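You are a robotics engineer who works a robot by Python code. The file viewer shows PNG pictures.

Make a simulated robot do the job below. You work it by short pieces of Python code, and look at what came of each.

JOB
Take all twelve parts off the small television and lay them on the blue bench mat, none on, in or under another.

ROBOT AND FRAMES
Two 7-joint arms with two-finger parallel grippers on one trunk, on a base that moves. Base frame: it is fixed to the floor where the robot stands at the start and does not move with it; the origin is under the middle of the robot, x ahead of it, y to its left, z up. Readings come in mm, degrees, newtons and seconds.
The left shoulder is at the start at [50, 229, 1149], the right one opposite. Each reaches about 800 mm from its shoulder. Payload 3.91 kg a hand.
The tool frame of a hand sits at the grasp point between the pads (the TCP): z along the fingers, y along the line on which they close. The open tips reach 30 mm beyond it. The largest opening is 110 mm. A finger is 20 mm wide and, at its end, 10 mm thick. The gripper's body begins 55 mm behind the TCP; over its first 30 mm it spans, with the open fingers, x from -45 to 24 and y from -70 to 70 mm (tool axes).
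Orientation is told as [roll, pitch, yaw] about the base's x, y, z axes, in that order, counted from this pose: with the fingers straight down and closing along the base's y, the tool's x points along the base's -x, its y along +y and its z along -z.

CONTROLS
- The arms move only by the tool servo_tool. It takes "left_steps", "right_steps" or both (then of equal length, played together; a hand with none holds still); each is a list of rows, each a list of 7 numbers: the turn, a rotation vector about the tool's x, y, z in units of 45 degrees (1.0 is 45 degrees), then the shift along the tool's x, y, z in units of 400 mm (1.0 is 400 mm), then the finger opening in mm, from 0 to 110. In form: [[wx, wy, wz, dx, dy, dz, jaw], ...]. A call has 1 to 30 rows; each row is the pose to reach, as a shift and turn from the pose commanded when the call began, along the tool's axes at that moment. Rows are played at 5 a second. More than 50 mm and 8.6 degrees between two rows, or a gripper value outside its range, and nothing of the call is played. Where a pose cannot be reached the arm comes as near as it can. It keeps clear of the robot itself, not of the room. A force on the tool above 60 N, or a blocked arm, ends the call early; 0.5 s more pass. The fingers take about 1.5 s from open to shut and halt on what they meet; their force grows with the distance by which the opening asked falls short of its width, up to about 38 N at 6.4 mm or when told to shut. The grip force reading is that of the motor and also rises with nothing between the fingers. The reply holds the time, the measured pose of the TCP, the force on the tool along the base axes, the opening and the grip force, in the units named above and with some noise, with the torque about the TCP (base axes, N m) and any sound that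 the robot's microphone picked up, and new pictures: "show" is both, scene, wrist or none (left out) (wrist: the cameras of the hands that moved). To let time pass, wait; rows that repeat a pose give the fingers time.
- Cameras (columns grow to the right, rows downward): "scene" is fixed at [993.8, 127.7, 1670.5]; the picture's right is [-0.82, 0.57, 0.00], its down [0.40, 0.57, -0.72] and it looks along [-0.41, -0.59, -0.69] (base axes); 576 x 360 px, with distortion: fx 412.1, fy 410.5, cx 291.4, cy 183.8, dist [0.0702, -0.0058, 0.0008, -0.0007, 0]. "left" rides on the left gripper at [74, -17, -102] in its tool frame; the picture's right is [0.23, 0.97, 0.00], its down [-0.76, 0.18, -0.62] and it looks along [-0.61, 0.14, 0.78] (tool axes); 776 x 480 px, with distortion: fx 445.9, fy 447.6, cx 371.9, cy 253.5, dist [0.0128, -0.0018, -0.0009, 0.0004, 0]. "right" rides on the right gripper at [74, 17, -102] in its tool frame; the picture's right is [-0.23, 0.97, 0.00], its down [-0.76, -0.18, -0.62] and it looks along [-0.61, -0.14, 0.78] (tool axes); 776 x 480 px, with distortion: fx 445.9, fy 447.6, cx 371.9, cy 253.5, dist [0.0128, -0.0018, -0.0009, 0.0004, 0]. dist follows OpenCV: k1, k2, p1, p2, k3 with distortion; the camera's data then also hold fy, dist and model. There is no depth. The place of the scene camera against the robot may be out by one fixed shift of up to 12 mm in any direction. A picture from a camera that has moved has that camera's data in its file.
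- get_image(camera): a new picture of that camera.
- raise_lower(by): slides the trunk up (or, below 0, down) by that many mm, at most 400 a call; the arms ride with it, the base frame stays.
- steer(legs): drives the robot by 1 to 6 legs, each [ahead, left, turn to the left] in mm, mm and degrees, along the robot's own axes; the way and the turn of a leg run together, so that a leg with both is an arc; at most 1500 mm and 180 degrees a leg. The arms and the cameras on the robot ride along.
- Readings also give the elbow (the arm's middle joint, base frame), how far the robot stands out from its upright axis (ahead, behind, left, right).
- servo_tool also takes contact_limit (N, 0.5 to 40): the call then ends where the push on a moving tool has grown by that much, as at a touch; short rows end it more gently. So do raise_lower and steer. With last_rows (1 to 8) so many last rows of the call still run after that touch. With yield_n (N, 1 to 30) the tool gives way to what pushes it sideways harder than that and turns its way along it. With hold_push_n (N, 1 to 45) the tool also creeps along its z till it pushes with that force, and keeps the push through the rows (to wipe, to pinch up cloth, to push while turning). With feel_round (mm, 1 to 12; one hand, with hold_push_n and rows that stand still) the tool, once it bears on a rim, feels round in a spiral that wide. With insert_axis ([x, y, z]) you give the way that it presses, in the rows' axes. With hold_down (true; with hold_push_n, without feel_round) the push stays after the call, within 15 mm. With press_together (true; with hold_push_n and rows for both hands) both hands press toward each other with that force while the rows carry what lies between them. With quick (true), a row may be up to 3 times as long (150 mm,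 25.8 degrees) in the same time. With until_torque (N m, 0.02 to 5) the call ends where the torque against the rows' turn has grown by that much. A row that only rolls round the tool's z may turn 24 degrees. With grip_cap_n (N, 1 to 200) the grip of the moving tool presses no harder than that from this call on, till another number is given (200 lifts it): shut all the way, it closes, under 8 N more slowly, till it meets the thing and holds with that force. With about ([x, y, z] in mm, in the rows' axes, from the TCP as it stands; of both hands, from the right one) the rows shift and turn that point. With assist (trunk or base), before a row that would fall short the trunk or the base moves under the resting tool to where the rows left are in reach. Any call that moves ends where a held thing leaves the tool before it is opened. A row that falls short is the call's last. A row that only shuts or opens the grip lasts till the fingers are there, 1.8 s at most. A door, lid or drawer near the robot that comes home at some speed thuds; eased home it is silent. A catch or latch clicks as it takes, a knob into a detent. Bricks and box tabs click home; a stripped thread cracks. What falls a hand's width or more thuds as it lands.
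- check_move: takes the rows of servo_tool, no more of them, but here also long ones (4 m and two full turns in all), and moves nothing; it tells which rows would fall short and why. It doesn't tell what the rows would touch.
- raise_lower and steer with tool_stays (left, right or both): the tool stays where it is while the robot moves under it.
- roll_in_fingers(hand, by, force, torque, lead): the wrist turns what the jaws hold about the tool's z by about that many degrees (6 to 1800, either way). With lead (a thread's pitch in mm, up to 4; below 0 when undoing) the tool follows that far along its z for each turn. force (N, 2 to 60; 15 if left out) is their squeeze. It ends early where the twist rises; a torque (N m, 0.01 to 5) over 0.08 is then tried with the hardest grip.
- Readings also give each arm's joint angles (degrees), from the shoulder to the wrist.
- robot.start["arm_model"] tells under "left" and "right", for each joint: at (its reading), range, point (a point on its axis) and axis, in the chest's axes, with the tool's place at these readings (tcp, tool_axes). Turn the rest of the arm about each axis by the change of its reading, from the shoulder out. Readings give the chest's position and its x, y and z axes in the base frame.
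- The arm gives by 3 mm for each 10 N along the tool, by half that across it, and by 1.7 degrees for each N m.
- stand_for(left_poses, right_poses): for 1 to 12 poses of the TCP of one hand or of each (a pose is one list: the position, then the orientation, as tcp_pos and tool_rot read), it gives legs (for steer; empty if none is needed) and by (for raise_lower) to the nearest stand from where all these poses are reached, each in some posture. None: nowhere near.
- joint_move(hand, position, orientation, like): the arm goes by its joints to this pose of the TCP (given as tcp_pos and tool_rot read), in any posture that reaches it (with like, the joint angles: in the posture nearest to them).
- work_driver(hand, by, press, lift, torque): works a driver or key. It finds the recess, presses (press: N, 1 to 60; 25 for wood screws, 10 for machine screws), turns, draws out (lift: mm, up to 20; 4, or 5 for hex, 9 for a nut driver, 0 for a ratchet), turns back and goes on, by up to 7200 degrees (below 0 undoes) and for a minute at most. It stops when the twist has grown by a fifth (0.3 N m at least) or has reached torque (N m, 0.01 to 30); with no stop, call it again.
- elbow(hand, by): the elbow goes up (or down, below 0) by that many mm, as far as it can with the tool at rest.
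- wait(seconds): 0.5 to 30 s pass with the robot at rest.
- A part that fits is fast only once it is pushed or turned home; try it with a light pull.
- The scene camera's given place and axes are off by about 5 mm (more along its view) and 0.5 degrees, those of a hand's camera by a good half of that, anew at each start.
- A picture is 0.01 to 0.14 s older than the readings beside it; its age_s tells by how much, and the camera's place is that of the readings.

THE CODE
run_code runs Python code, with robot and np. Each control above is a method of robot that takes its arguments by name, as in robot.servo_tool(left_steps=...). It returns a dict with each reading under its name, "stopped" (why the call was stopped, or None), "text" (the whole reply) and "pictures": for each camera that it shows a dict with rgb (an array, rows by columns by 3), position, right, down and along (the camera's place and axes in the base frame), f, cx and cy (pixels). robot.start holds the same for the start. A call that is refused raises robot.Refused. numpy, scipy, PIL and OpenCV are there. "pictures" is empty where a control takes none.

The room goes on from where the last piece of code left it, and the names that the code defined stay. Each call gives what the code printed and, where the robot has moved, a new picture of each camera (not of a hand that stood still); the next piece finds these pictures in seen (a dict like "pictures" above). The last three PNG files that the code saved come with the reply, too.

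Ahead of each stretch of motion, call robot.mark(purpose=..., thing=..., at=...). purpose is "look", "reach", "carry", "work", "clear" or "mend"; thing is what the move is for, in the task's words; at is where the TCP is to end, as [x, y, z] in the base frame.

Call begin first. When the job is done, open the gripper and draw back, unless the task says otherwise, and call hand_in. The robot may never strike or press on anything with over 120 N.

Request:
begin()

```text
The code runs in /workdir/runs/start0.
t: 0.0
left_tcp_pos: [477.1, -53.7, 1048.5]
left_tool_rot: [0.0, 0.0, 0.1]
left_contact_force: [-1.0, 0.1, 0.1]
left_moment: [0.04, 0.02, 0.0]
left_grip_width: 109.7
left_grasp_force: 0.1
left_joint angles: [88.5, -0.6, -70.1, 70.6, 81.7, -108.3, 69.7]
left_elbow: [361.4, 206.6, 1147.5]
right_tcp_pos: [316.3, -382.9, 1087.2]
right_tool_rot: [0.1, 0.0, 0.0]
right_contact_force: [-0.2, -0.1, 0.9]
right_moment: [0.01, 0.0, -0.01]
right_grip_width: 110.0
right_grasp_force: 0.0
right_joint angles: [64.2, 84.6, -36.0, 121.5, -76.4, 115.2, -141.2]
right_elbow: [94.0, -542.5, 1146.1]
trunk travel left (down, up): [-369.0, 134.0]
robot x, y, heading: [-0.9, 0.5, -0.0]
stands out: [523.0, 295.0, 295.0, 601.0]
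chest position: [-0.2, -0.8, 1148.2]
chest axes: [[1.0, 0.0, 0.0], [0.0, 1.0, 0.0], [0.0, 0.0, 1.0]]
at 0 s; pictures: scene, right, left
```

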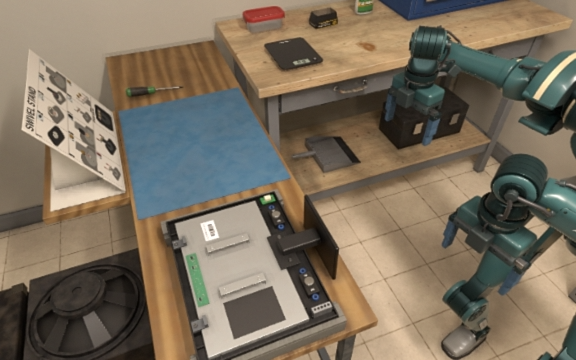

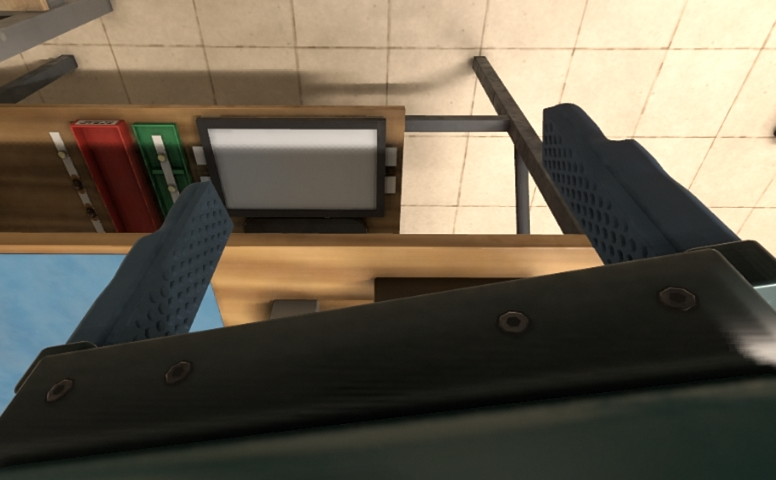

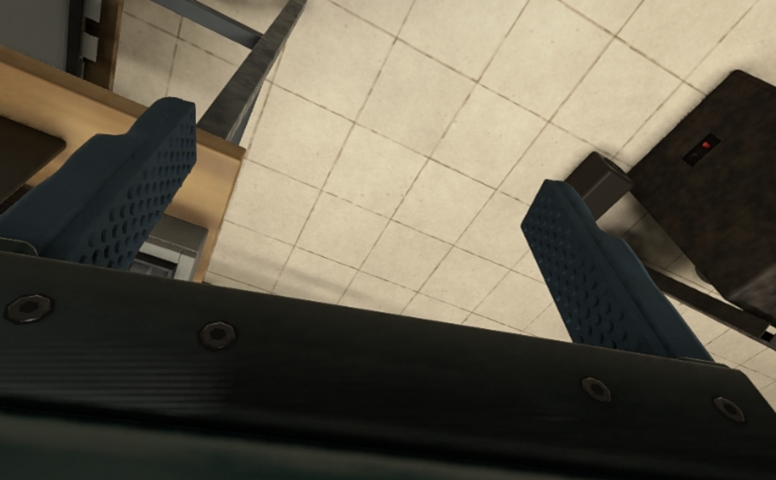

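```python
import cv2, numpy as np
from PIL import Image
print(robot.start.keys())
for k,v in robot.start.items():
    if k not in ('pictures','text'): print(k, v)
p=robot.start['pictures']
for k in p: print(k, {a:(b if a!='rgb' else b.shape) for a,b in p[k].items()})
im=p['scene']['rgb']
def crop(im,x0,y0,x1,y1,s,name):
    c=im[y0:y1,x0:x1]
    c=cv2.resize(c,None,fx=s,fy=s,interpolation=cv2.INTER_CUBIC)
    Image.fromarray(c).save(name)
crop(im,140,170,390,360,5,'a.png')
crop(im,0,30,200,230,5,'b.png')
crop(im,0,0,576,360,2.5,'c.png')
```

```text
dict_keys(['stopped', 'text', 't', 'left_tcp_pos', 'left_tool_rot', 'left_contact_force', 'left_moment', 'left_grip_width', 'left_grasp_force', 'left_joint angles', 'left_elbow', 'right_tcp_pos', 'right_tool_rot', 'right_contact_force', 'right_moment', 'right_grip_width', 'right_grasp_force', 'right_joint angles', 'right_elbow', 'trunk travel left (down, up)', 'robot x, y, heading', 'stands out', 'chest position', 'chest axes', 'pictures', 'arm_model'])
stopped None
t 0.0
left_tcp_pos [477.1, -53.7, 1048.5]
left_tool_rot [0.0, 0.0, 0.1]
left_contact_force [-1.0, 0.1, 0.1]
left_moment [0.04, 0.02, 0.0]
left_grip_width 109.7
left_grasp_force 0.1
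left_joint angles [88.5, -0.6, -70.1, 70.6, 81.7, -108.3, 69.7]
left_elbow [361.4, 206.6, 1147.5]
right_tcp_pos [316.3, -382.9, 1087.2]
right_tool_rot [0.1, 0.0, 0.0]
right_contact_force [-0.2, -0.1, 0.9]
right_moment [0.01, 0.0, -0.01]
right_grip_width 110.0
right_grasp_force 0.0
right_joint angles [64.2, 84.6, -36.0, 121.5, -76.4, 115.2, -141.2]
right_elbow [94.0, -542.5, 1146.1]
trunk travel left (down, up) [-369.0, 134.0]
robot x, y, heading [-0.9, 0.5, -0.0]
stands out [523.0, 295.0, 295.0, 601.0]
chest position [-0.2, -0.8, 1148.2]
chest axes [[1.0, 0.0, 0.0], [0.0, 1.0, 0.0], [0.0, 0.0, 1.0]]
arm_model {'left': {'at': [88.5, -0.64, -70.07, 70.64, 81.67, -108.25, 69.75], 'range': [[-66.0, 170.0], [-23.0, 147.0], [-147.0, 147.0], [2.0, 144.0], [-164.0, 164.0], [-115.0, 115.0], [-172.0, 172.0]], 'point': [[50.0, 164.6, 0.0], [50.0, 229.0, 0.0], [143.0, 228.0, -2.4], [359.8, 206.7, -1.3], [410.4, 127.2, 26.0], [477.6, -54.5, 89.9], [477.6, -54.5, 34.9]], 'axis': [[0.0, -1.0, 0.0], [0.0262, 0.0, 0.9997], [-0.9996, 0.0112, 0.0262], [-0.0284, -0.3408, -0.9397], [-0.3298, 0.8906, -0.3131], [-0.9378, -0.3472, 0.0002], [0.0002, -0.0001, 1.0]], 'slides': [False, False, False, False, False, False, False], 'tcp': [477.6, -54.4, -100.1], 'tool_axes': [[-1.0, -0.001, 0.0002], [-0.001, 1.0, 0.0001], [-0.0002, 0.0001, -1.0]]}, 'right': {'at': [64.22, 84.63, -36.03, 121.46, -76.42, 115.16, -141.25], 'range': [[-66.0, 170.0], [-23.0, 147.0], [-147.0, 147.0], [2.0, 144.0], [-164.0, 164.0], [-115.0, 115.0], [-172.0, 172.0]], 'point': [[50.0, -164.6, 0.0], [50.0, -229.0, 0.0], [57.8, -321.6, -3.8], [93.7, -536.5, -3.1], [172.1, -498.6, 41.9], [316.0, -383.0, 128.7], [316.0, -383.0, 73.7]], 'axis': [[0.0, -1.0, 0.0], [-0.4348, 0.0, -0.9005], [0.0842, -0.9956, -0.0407], [-0.4693, -0.0756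, 0.8798], [0.7058, 0.5666, 0.4252], [-0.626, 0.7798, 0.0001], [0.0, 0.0001, -1.0]], 'slides': [False, False, False, False, False, False, False], 'tcp': [316.0, -383.0, -61.3], 'tool_axes': [[-1.0, -0.0001, 0.0], [-0.0001, 1.0, 0.0001], [0.0, 0.0001, -1.0]]}}
scene {'position': array([ 993.8,  127.7, 1670.5]), 'right': array([-0.8211,  0.5708,  0.    ]), 'down': array([ 0.3962,  0.5698, -0.72  ]), 'along': array([-0.411 , -0.5911, -0.694 ]), 'f': 412.1, 'cx': 291.4, 'cy': 183.8, 'fy': 410.5, 'dist': array([ 0.0702, -0.0058,  0.0008, -0.0007,  0.    ]), 'model': 'radial', 'age_s': 0.075, 'rgb': (360, 576, 3)}
right {'position': array([ 242.2, -365.8, 1188.9]), 'right': array([2.260e-01, 9.742e-01, 6.000e-04]), 'down': array([ 0.7616, -0.1771,  0.6234]), 'along': array([ 0.6073, -0.1405, -0.782 ]), 'f': 445.9, 'cx': 371.9, 'cy': 253.5, 'fy': 447.6, 'dist': array([ 0.0128, -0.0018, -0.0009,  0.0004,  0.    ]), 'model': 'radial', 'age_s': 0.034, 'rgb': (480, 776, 3)}
left {'position': array([ 404.4,  -70.3, 1150.1]), 'right': array([-0.2282,  0.9736,  0.001 ]), 'down': array([0.7616, 0.1778, 0.6232]), 'along': array([ 0.6065,  0.143 , -0.7821]), 'f': 445.9, 'cx': 371.9, 'cy': 253.5, 'fy': 447.6, 'dist': array([ 0.0128, -0.0018, -0.0009,  0.0004,  0.    ]), 'model': 'radial', 'age_s': 0.045, 'rgb': (480, 776, 3)}
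at 0 s; pictures: a.png, b.png, c.png
```

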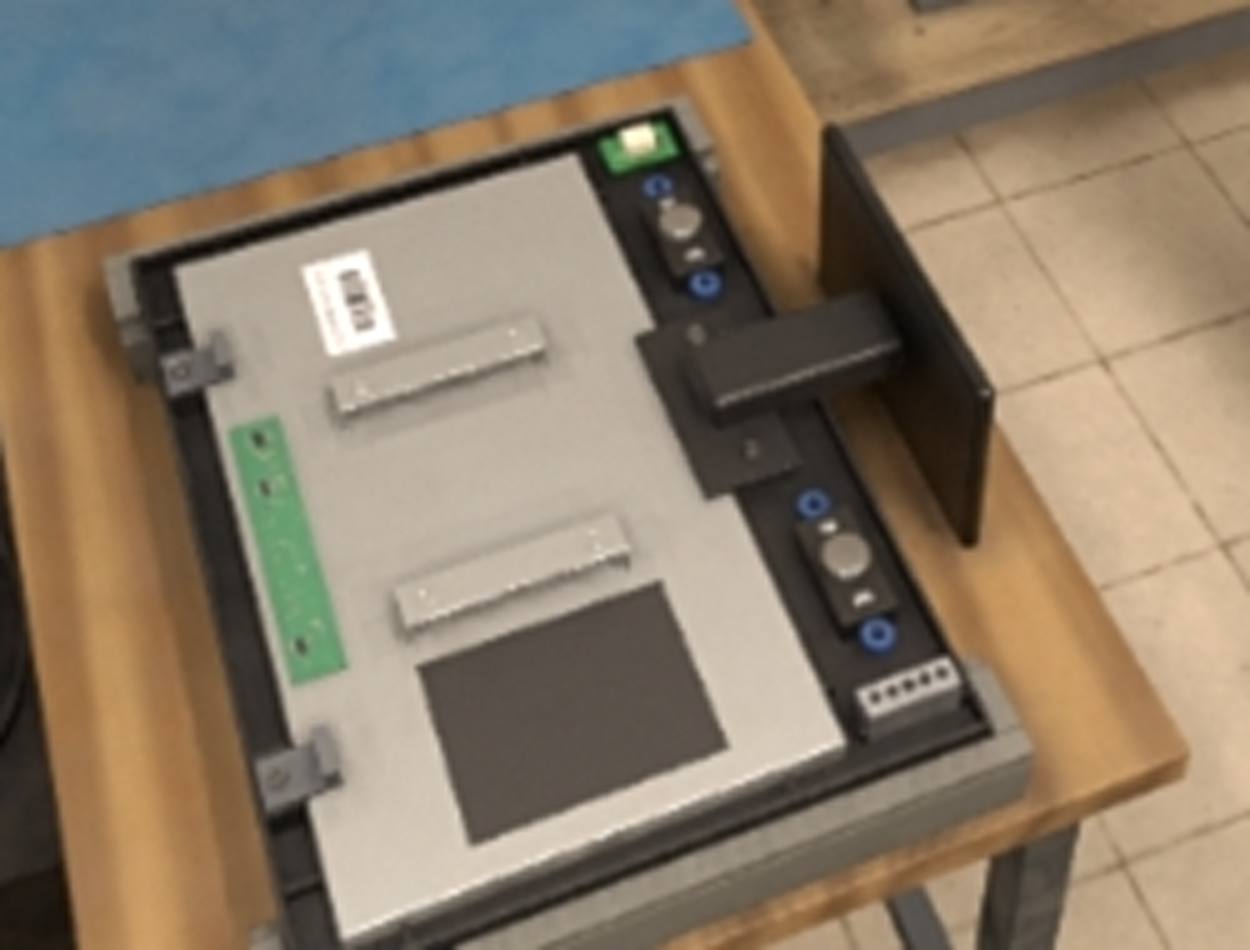

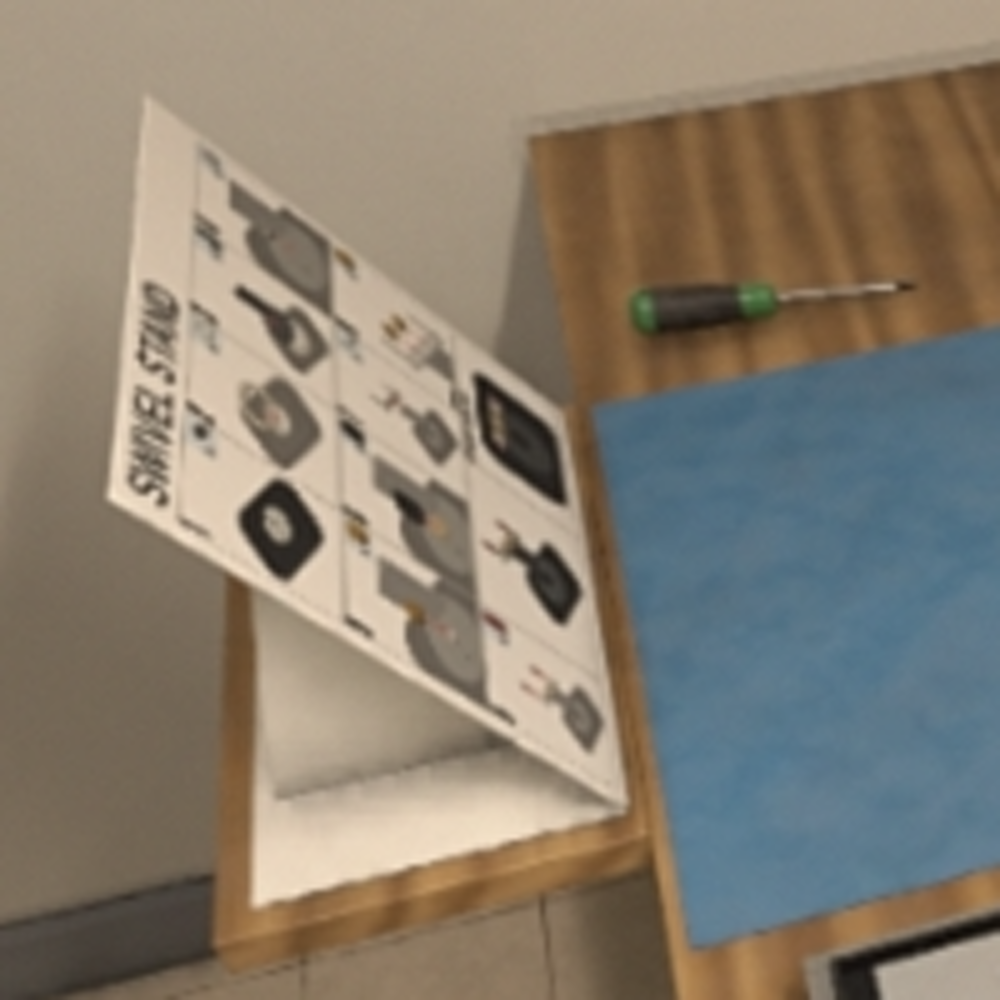

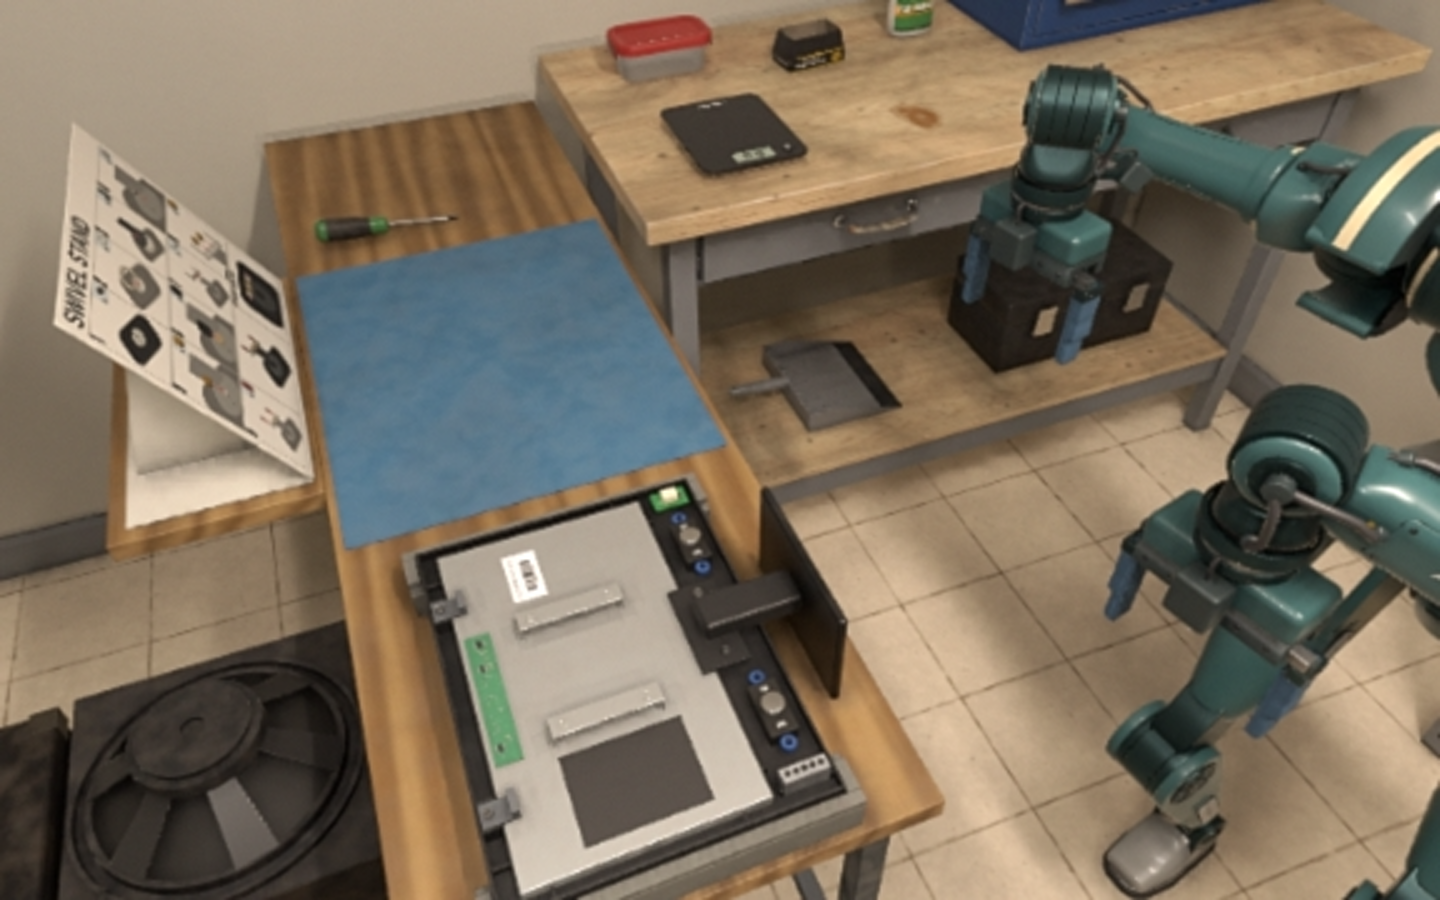

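```python
from scipy.spatial.transform import Rotation as Rot
np.set_printoptions(precision=1,suppress=True,linewidth=150)
def Kof(c): return np.array([[c['f'],0,c['cx']],[0,c.get('fy',c['f']),c['cy']],[0,0,1.]])
def Rof(c):
    M=np.array([c['right'],c['down'],c['along']],float)
    u,s,vt=np.linalg.svd(M); return u@vt
def ray(c,u,v):
    n=cv2.undistortPoints(np.array([[[u,v]]],float),Kof(c),np.array(c['dist'],float))[0,0]
    d=Rof(c).T@np.array([n[0],n[1],1.]); return np.array(c['position'],float),d/np.linalg.norm(d)
def onz(c,u,v,z):
    o,d=ray(c,u,v); return o+d*(z-o[2])/d[2]
def proj(c,P):
    P=np.atleast_2d(np.array(P,float))
    Q=(P-np.array(c['position']))@Rof(c).T
    uv,_=cv2.projectPoints(Q,np.zeros(3),np.zeros(3),Kof(c),np.array(c['dist'],float))
    return uv[:,0,:].squeeze()
def tri(*obs):
    A=np.zeros((3,3));b=np.zeros(3);rs=[]
    for c,u,v in obs:
        o,d=ray(c,u,v);M=np.eye(3)-np.outer(d,d);A+=M;b+=M@o;rs.append((o,M))
    P=np.linalg.solve(A,b)
    return P,[round(float(np.linalg.norm(M@(P-o))),1) for o,M in rs]
S0,R0,L0=p['scene'],p['right'],p['left']
print('bench corner',tri((S0,376.5,321),(L0,243,156)))
print('mat corner',tri((S0,290,178),(R0,207,257)))
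crop(L0['rgb'],0,0,388,300,3,'a.png')
crop(R0['rgb'],0,80,620,340,2.3,'b.png')
ims=[robot.get_image(camera='scene')['pictures']['scene']['rgb'].astype(float) for i in range(12)]
avg=np.mean(ims,0).astype(np.uint8)
crop(avg,150,180,360,360,6,'c.png')
```

```text
bench corner (array([ 585.8, -133.2,  821.5]), [0.3, 0.3])
mat corner (array([ 488. , -601.9,  832.7]), [5.3, 5.3])
at 0 s; pictures: a.png, b.png, c.png
```

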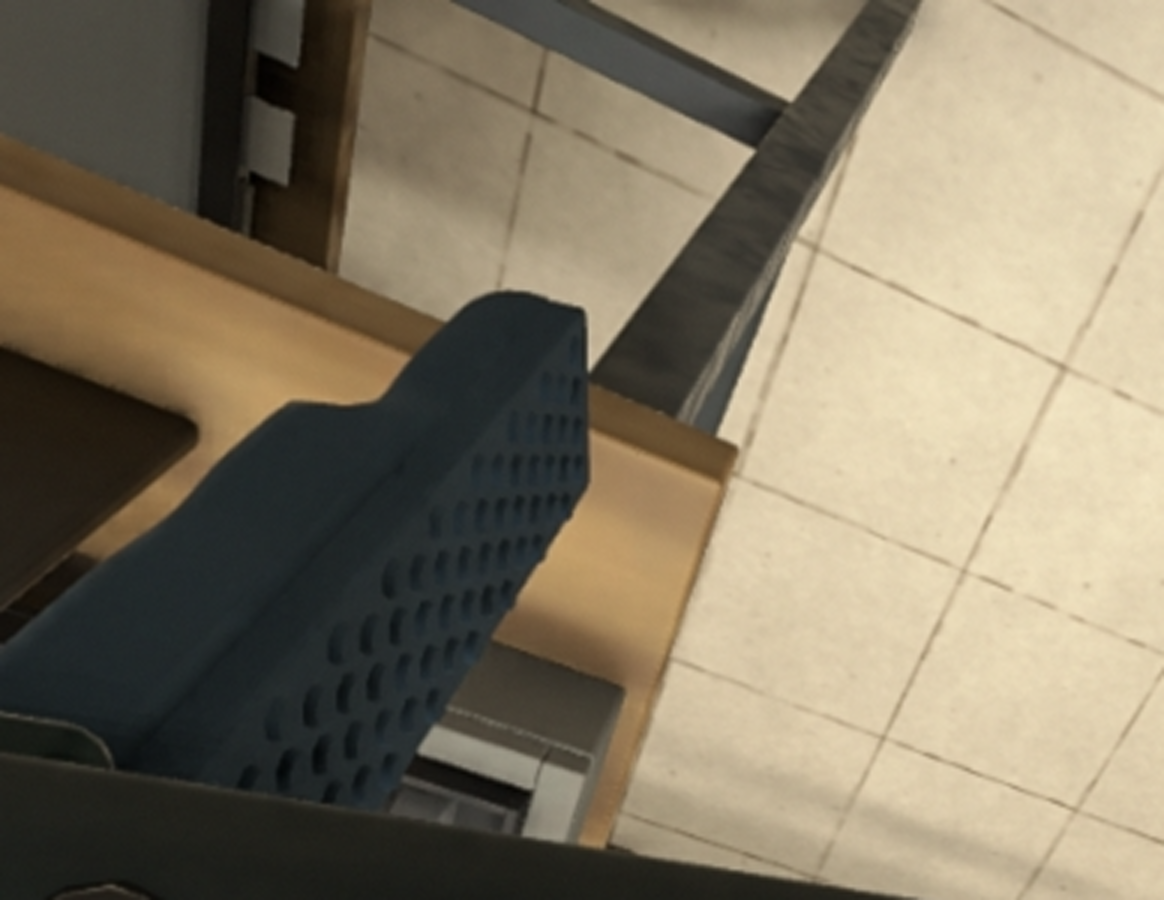

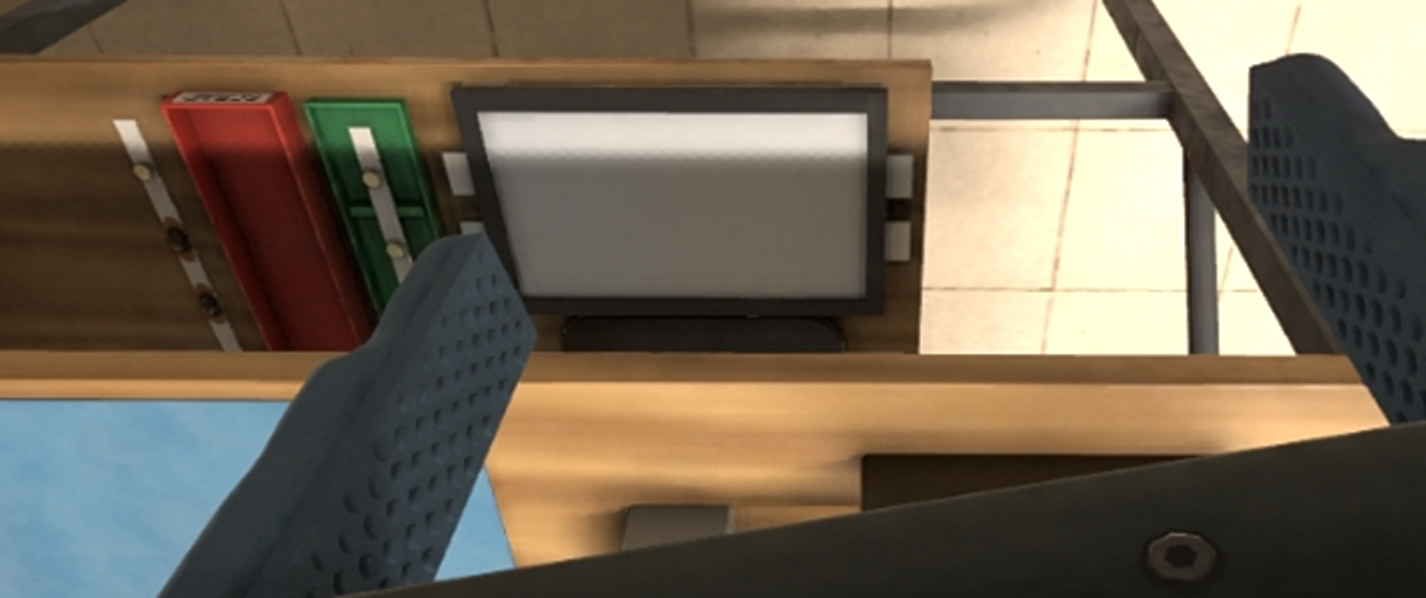

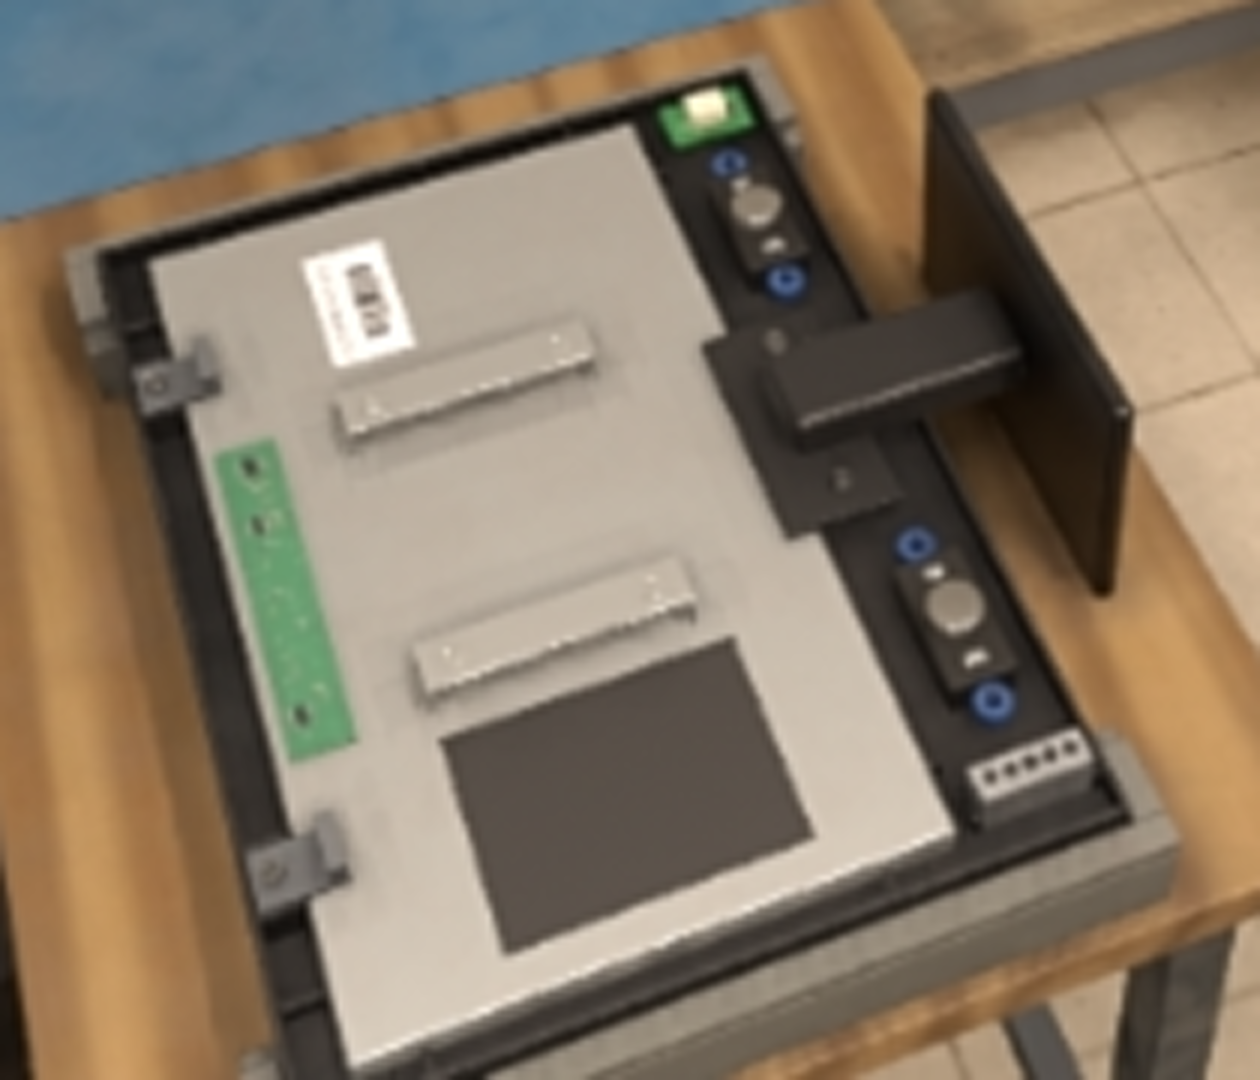

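```python
SA=dict(S0); SA['rgb']=avg
def ortho(c,z,xr,yr,s,name,grid=100,ang=0,org=(0,0)):
    # picture: up = frame x, left = frame y
    xs=np.arange(xr[1],xr[0],-1/s); ys=np.arange(yr[1],yr[0],-1/s)
    X,Y=np.meshgrid(xs,ys,indexing='ij')
    ca,sa=np.cos(np.radians(ang)),np.sin(np.radians(ang))
    P=np.stack([org[0]+ca*X-sa*Y,org[1]+sa*X+ca*Y,np.full_like(X,z)],-1).reshape(-1,3)
    Q=(P-np.array(c['position']))@Rof(c).T
    x=Q[:,0]/Q[:,2];y=Q[:,1]/Q[:,2];k1,k2,p1,p2,k3=c['dist'];r2=x*x+y*y
    f=1+k1*r2+k2*r2*r2
    xd=x*f+2*p1*x*y+p2*(r2+2*x*x);yd=y*f+p1*(r2+2*y*y)+2*p2*x*y
    u=(c['f']*xd+c['cx']).reshape(X.shape).astype(np.float32);v=(c['fy']*yd+c['cy']).reshape(X.shape).astype(np.float32)
    u[(Q[:,2]<=0).reshape(X.shape)|(r2>3).reshape(X.shape)]=-100
    o=cv2.remap(c['rgb'],u,v,cv2.INTER_CUBIC)
    if grid:
        ov=o.copy()
        for gx in np.arange(np.ceil(xr[0]/grid)*grid,xr[1],grid):
            r=int(round((xr[1]-gx)*s));cv2.line(ov,(0,r),(o.shape[1],r),(255,255,0),1);cv2.putText(o,'%d'%gx,(2,r-2),0,0.45,(255,60,60),1);cv2.putText(ov,'%d'%gx,(2,r-2),0,0.45,(255,60,60),1)
        for gy in np.arange(np.ceil(yr[0]/grid)*grid,yr[1],grid):
            r=int(round((yr[1]-gy)*s));cv2.line(ov,(r,0),(r,o.shape[0]),(255,255,0),1);cv2.putText(o,'%d'%gy,(r+2,12),0,0.45,(255,60,60),1);cv2.putText(ov,'%d'%gy,(r+2,12),0,0.45,(255,60,60),1)
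        o=cv2.addWeighted(o,0.7,ov,0.3,0)
    if name: Image.fromarray(o).save(name)
    return o
ortho(SA,825,(-100,1300),(-1700,100),0.8,'a.png')
for n,(u,v) in dict(matNL=(290,178),matNR=(238.5,88),matFR=(119,111.5),matFL=(138.5,219),benchNL=(376.5,321),benchNR=(214,40.5),benchFR=(106,57),hb=(126,92),tip=(183,87)).items():
    print(n,onz(S0,u,v,825))
for u,v in [(0,248),(200,248),(580,249)]: print(onz(R0,u,v,825))
```

```text
matNL [ 482.2 -615.6  825. ]
matNR [  354.7 -1150.7   825. ]
matFR [  783.8 -1248.    825. ]
matFL [ 908.7 -714.9  825. ]
benchNL [ 587.5 -131.8  825. ]
benchNR [  242.9 -1570.5   825. ]
benchFR [  693.4 -1677.2   825. ]
hb [  719.5 -1361.6   825. ]
tip [  528.  -1277.1   825. ]
[ 431.7 -801.4  825. ]
[ 477.7 -602.3  825. ]
[ 567.8 -220.6  825. ]
at 0 s; pictures: a.png
```

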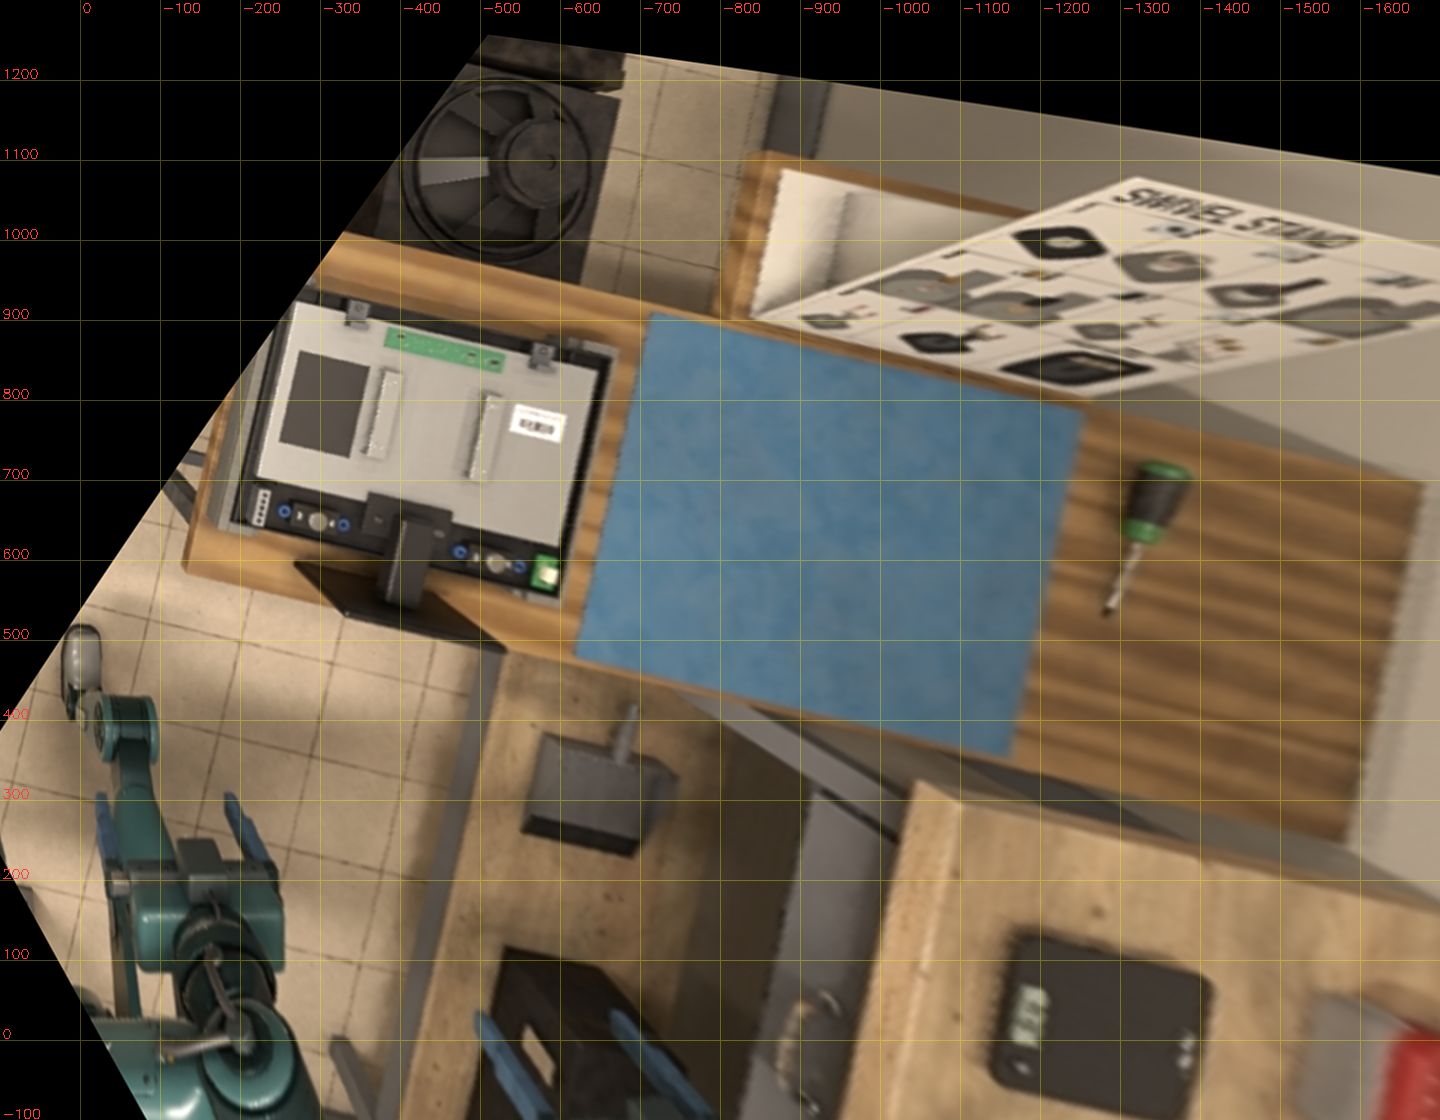

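```python
BA=-13.3; BO=np.array([587.,-132.,0])
RB=Rot.from_euler('z',BA,degrees=True).as_matrix()
def toB(P): return (np.array(P,float)-BO)@RB
def frB(P): return np.array(P,float)@RB.T+BO
print('robot',toB([0,0,0]))
print('wheel',onz(S0,462,345,40), onz(S0,447,350,20),onz(S0,480,330,60))
print('shelf corner',tri((R0,405,106),(L0,128,-20)))
for z in (200,250,300,350,400,450): print(z,toB(onz(R0,405,106,z)),toB(onz(L0,111,88,z)),toB(onz(R0,400,230,z)))
print('leg foot',toB(onz(R0,478,57,0)))
print('other bench leg in R', toB(onz(R0,72,58,0)),toB(onz(R0,76,66,0)))
print('other bench rear leg foot',toB(onz(S0,478,171,0)))
for z in (800,850,900,950): print(z,toB(onz(S0,259,91,z)),toB(onz(S0,572,20,z)),toB(onz(S0,215,23,z)))
for z in (150,200,250,300): print('sh',z,toB(onz(S0,490,142,z)),toB(onz(S0,310,193,z)),toB(onz(R0,110,0,z)),toB(onz(R0,0,42,z)))
crop(avg,240,0,576,360,4,'a.png')
crop(R0['rgb'],0,0,260,140,4,'b.png')
ortho(SA,870,(-50,500),(-560,20),2.2,'c.png',50,BA,BO)
```

```text
robot [-601.6   -6.6    0. ]
wheel [  -0.2 -108.7   40. ] [  53.8 -131.4   20. ] [ -98.7 -105.7   60. ]
shelf corner (array([ 559.8, -379.9,  401.2]), [19.1, 19.1])
200 [  85.  -230.6  200. ] [ 333.9 -329.5  200. ] [ 424.8 -226.9  200. ]
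250 [  66.4 -234.4  250. ] [ 306.3 -311.2  250. ] [ 389.1 -230.9  250. ]
300 [  47.9 -238.3  300. ] [ 278.6 -292.9  300. ] [ 353.4 -235.   300. ]
350 [  29.4 -242.1  350. ] [ 250.9 -274.6  350. ] [ 317.6 -239.   350. ]
400 [  10.8 -246.   400. ] [ 223.2 -256.3  400. ] [ 281.9 -243.1  400. ]
450 [  -7.7 -249.9  450. ] [ 195.6 -238.   450. ] [ 246.2 -247.1  450. ]
leg foot [ 34.7 -37.7   0. ]
other bench leg in R [   43.2 -1059.3     0. ] [   62.3 -1057.3     0. ]
other bench rear leg foot [-1374.2  -961.5    -0. ]
800 [  -70.5 -1035.2   800. ] [-1696.7 -1069.4   800. ] [  -66.7 -1722.2   800. ]
850 [ -47.2 -955.8  850. ] [-1579.9  -988.1   850. ] [  -43.6 -1603.4   850. ]
900 [ -23.8 -876.5  900. ] [-1463.1  -906.7   900. ] [  -20.4 -1484.6   900. ]
950 [  -0.5 -797.1  950. ] [-1346.4  -825.4   950. ] [    2.7 -1365.8   950. ]
sh 150 [-1452.4 -1024.9   150. ] [ -306.7 -1021.5   150. ] [-110.2 -840.4  150. ] [  -28.5 -1104.6   150. ]
sh 200 [-1393.6  -979.8   200. ] [-285.6 -976.5  200. ] [-118.5 -814.8  200. ] [  -40.7 -1066.2   200. ]
sh 250 [-1334.8  -934.7   250. ] [-264.5 -931.5  250. ] [-126.7 -789.1  250. ] [  -52.9 -1027.8   250. ]
sh 300 [-1275.9  -889.6   300. ] [-243.3 -886.6  300. ] [-135.  -763.4  300. ] [ -65.1 -989.4  300. ]
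at 0 s; pictures: a.png, b.png, c.png
```

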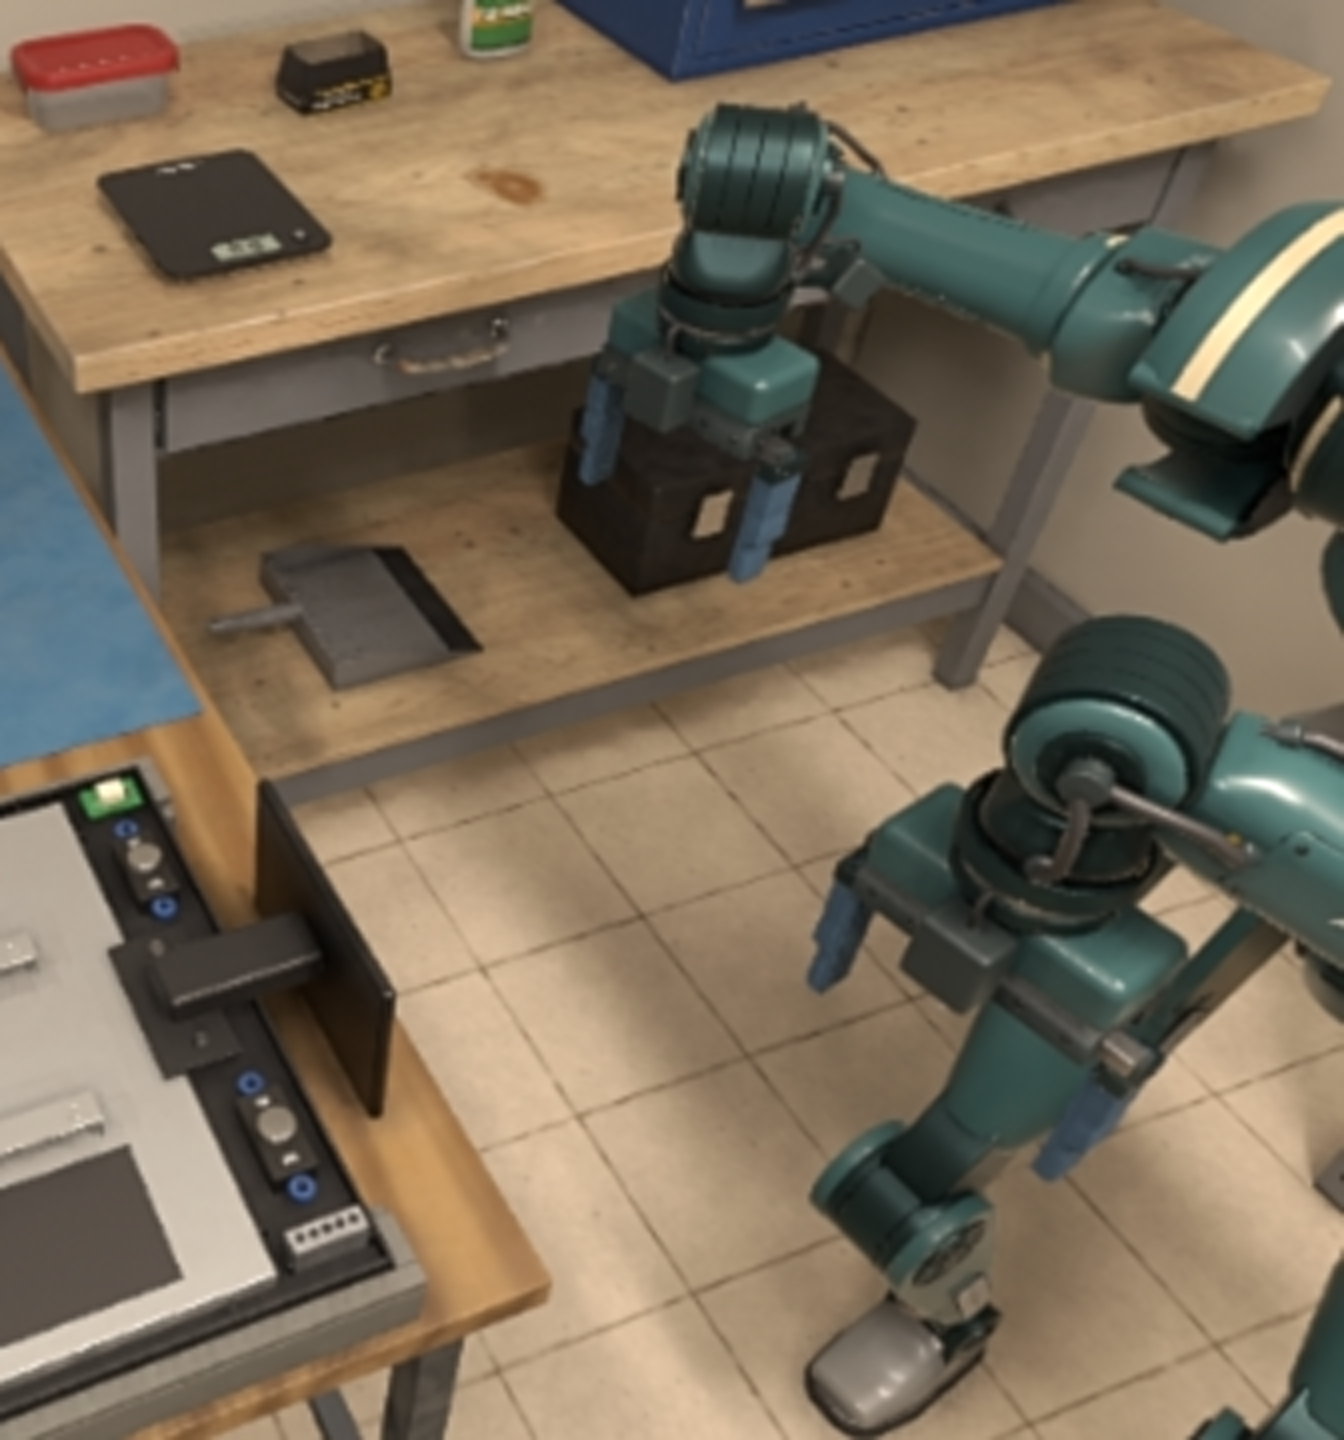

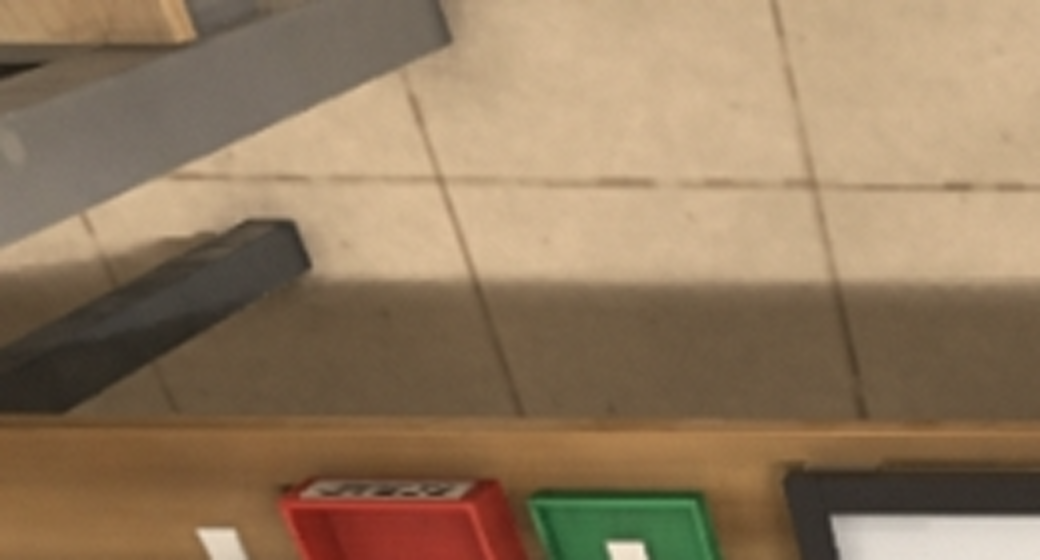

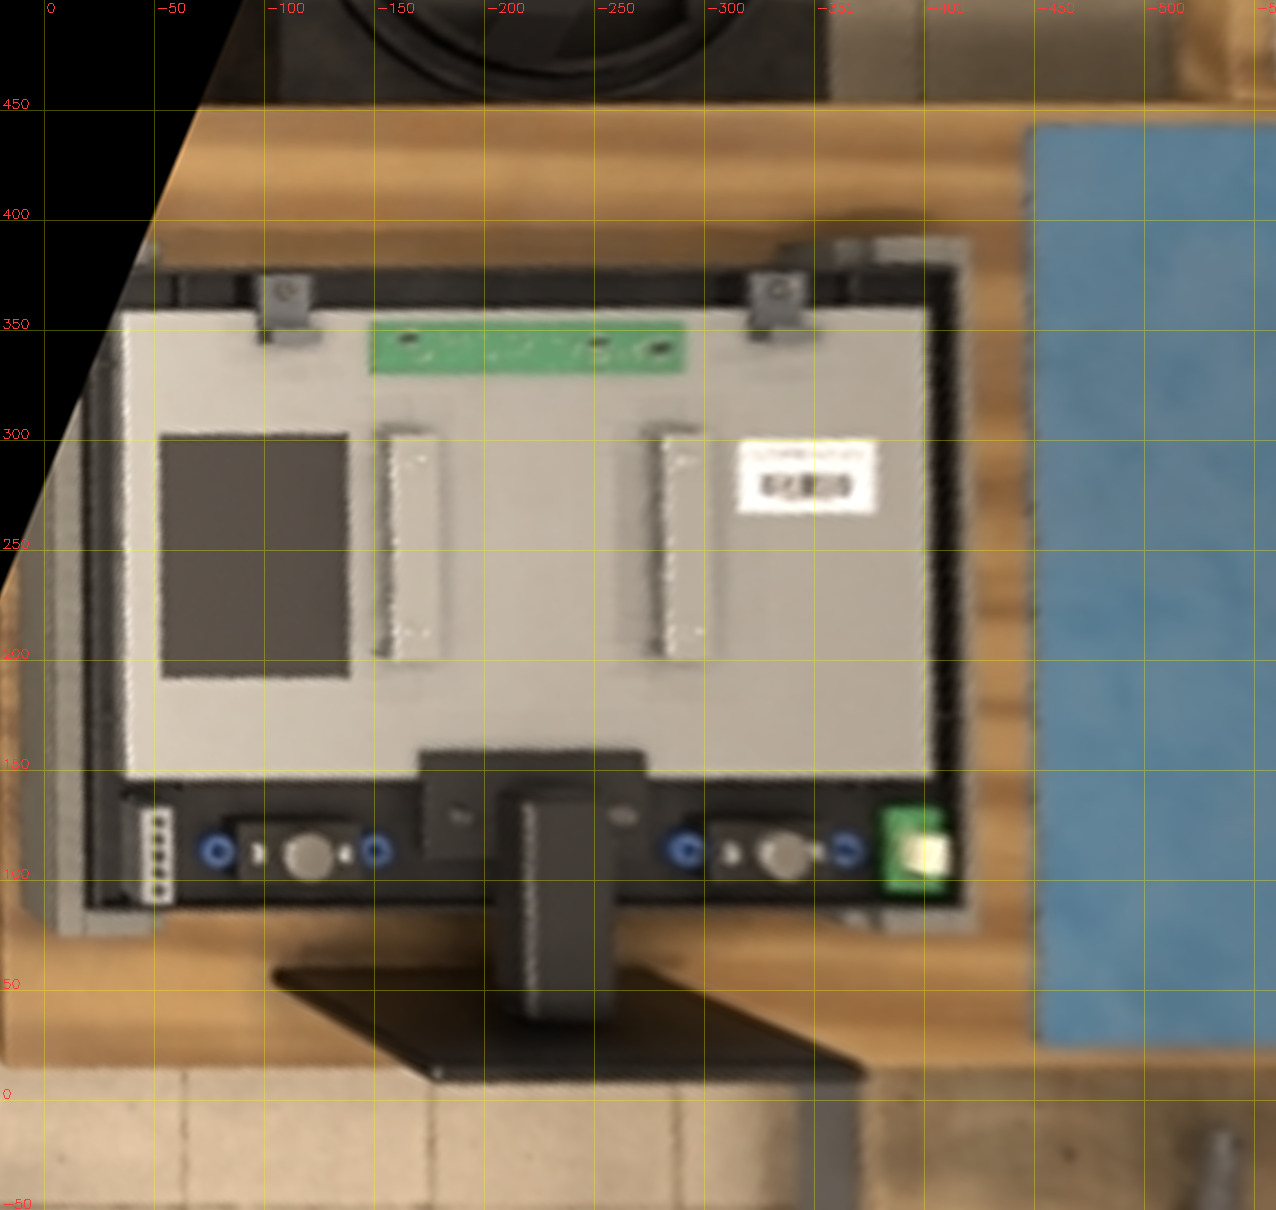

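```python
R0T=np.diag([-1.,1,-1])
def rpy2R(r): return Rot.from_euler('xyz',r,degrees=True).as_matrix()@R0T
def R2rpy(R): return Rot.from_matrix(R@R0T.T).as_euler('xyz',degrees=True)
AM=robot.start['arm_model']
def fk(h,q,allp=False):
    m=AM[h];R=np.eye(3);t=np.zeros(3);pts=[]
    for i in range(7):
        a=np.array(m['axis'][i]);a=a/np.linalg.norm(a);pt=np.array(m['point'][i])
        pts.append(R@pt+t)
        Ri=Rot.from_rotvec(a*np.radians(q[i]-m['at'][i])).as_matrix()
        t=R@(pt-Ri@pt)+t;R=R@Ri
    P=R@np.array(m['tcp'])+t;Rt=R@np.array(m['tool_axes']).T
    return (P,Rt,pts) if allp else (P,Rt)
for h in AM:
    print(h,[fk(h,[0]*7,True)[2][i] for i in range(7)],fk(h,[0]*7))
def pose(Bp,yaw=0,pitch=0,roll=0): return list(frB(Bp))+[roll,pitch,yaw+BA]
def tryf(f,**k):
    try:
        r=f(**k);return r
    except Exception as e: print('ERR',e)
for nm,k in dict(
  far=dict(left_poses=[pose([368,-110,1050]),pose([368,-334,1050])]),
  far2=dict(left_poses=[pose([368,-110,1050]),pose([368,-334,1050])],right_poses=[pose([368,-334,900]),pose([368,-110,900])]),
  drv=dict(right_poses=[pose([310,-1130,850])]),
  wide=dict(left_poses=[pose([450,-110,900])],right_poses=[pose([450,-560,900])]),
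  ).items():
    r=tryf(robot.stand_for,**k);print(nm,r['text'] if r else r)
```

```text
left [array([ 50. , 164.6,   0. ]), array([ 50., 229.,   0.]), array([ 50., 229., -93.]), array([  70.1,  229. , -310. ]), array([  50.,  229., -406.]), array([  50.1,  228.9, -610. ]), array([  50.1,  228.9, -665. ])] (array([  50.1,  229. , -800. ]), array([[-1.,  0., -0.],
       [ 0.,  1.,  0.],
       [ 0.,  0., -1.]]))
right [array([  50. , -164.6,    0. ]), array([  50., -229.,    0.]), array([  50., -229.,  -93.]), array([  70.1, -229.1, -310. ]), array([  50. , -229. , -405.9]), array([  50. , -229.1, -609.9]), array([  50. , -229.1, -664.9])] (array([  50. , -229.1, -799.9]), array([[-1.,  0.,  0.],
       [ 0.,  1., -0.],
       [-0., -0., -1.]]))
far legs: [[225.0, -375.0, 0.0], [0.0, 0.0, -60.0]]
by: 0.0
far2 legs: None
by: None
drv legs: None
by: None
wide legs: None
by: None
at 0 s; pictures: scene
```

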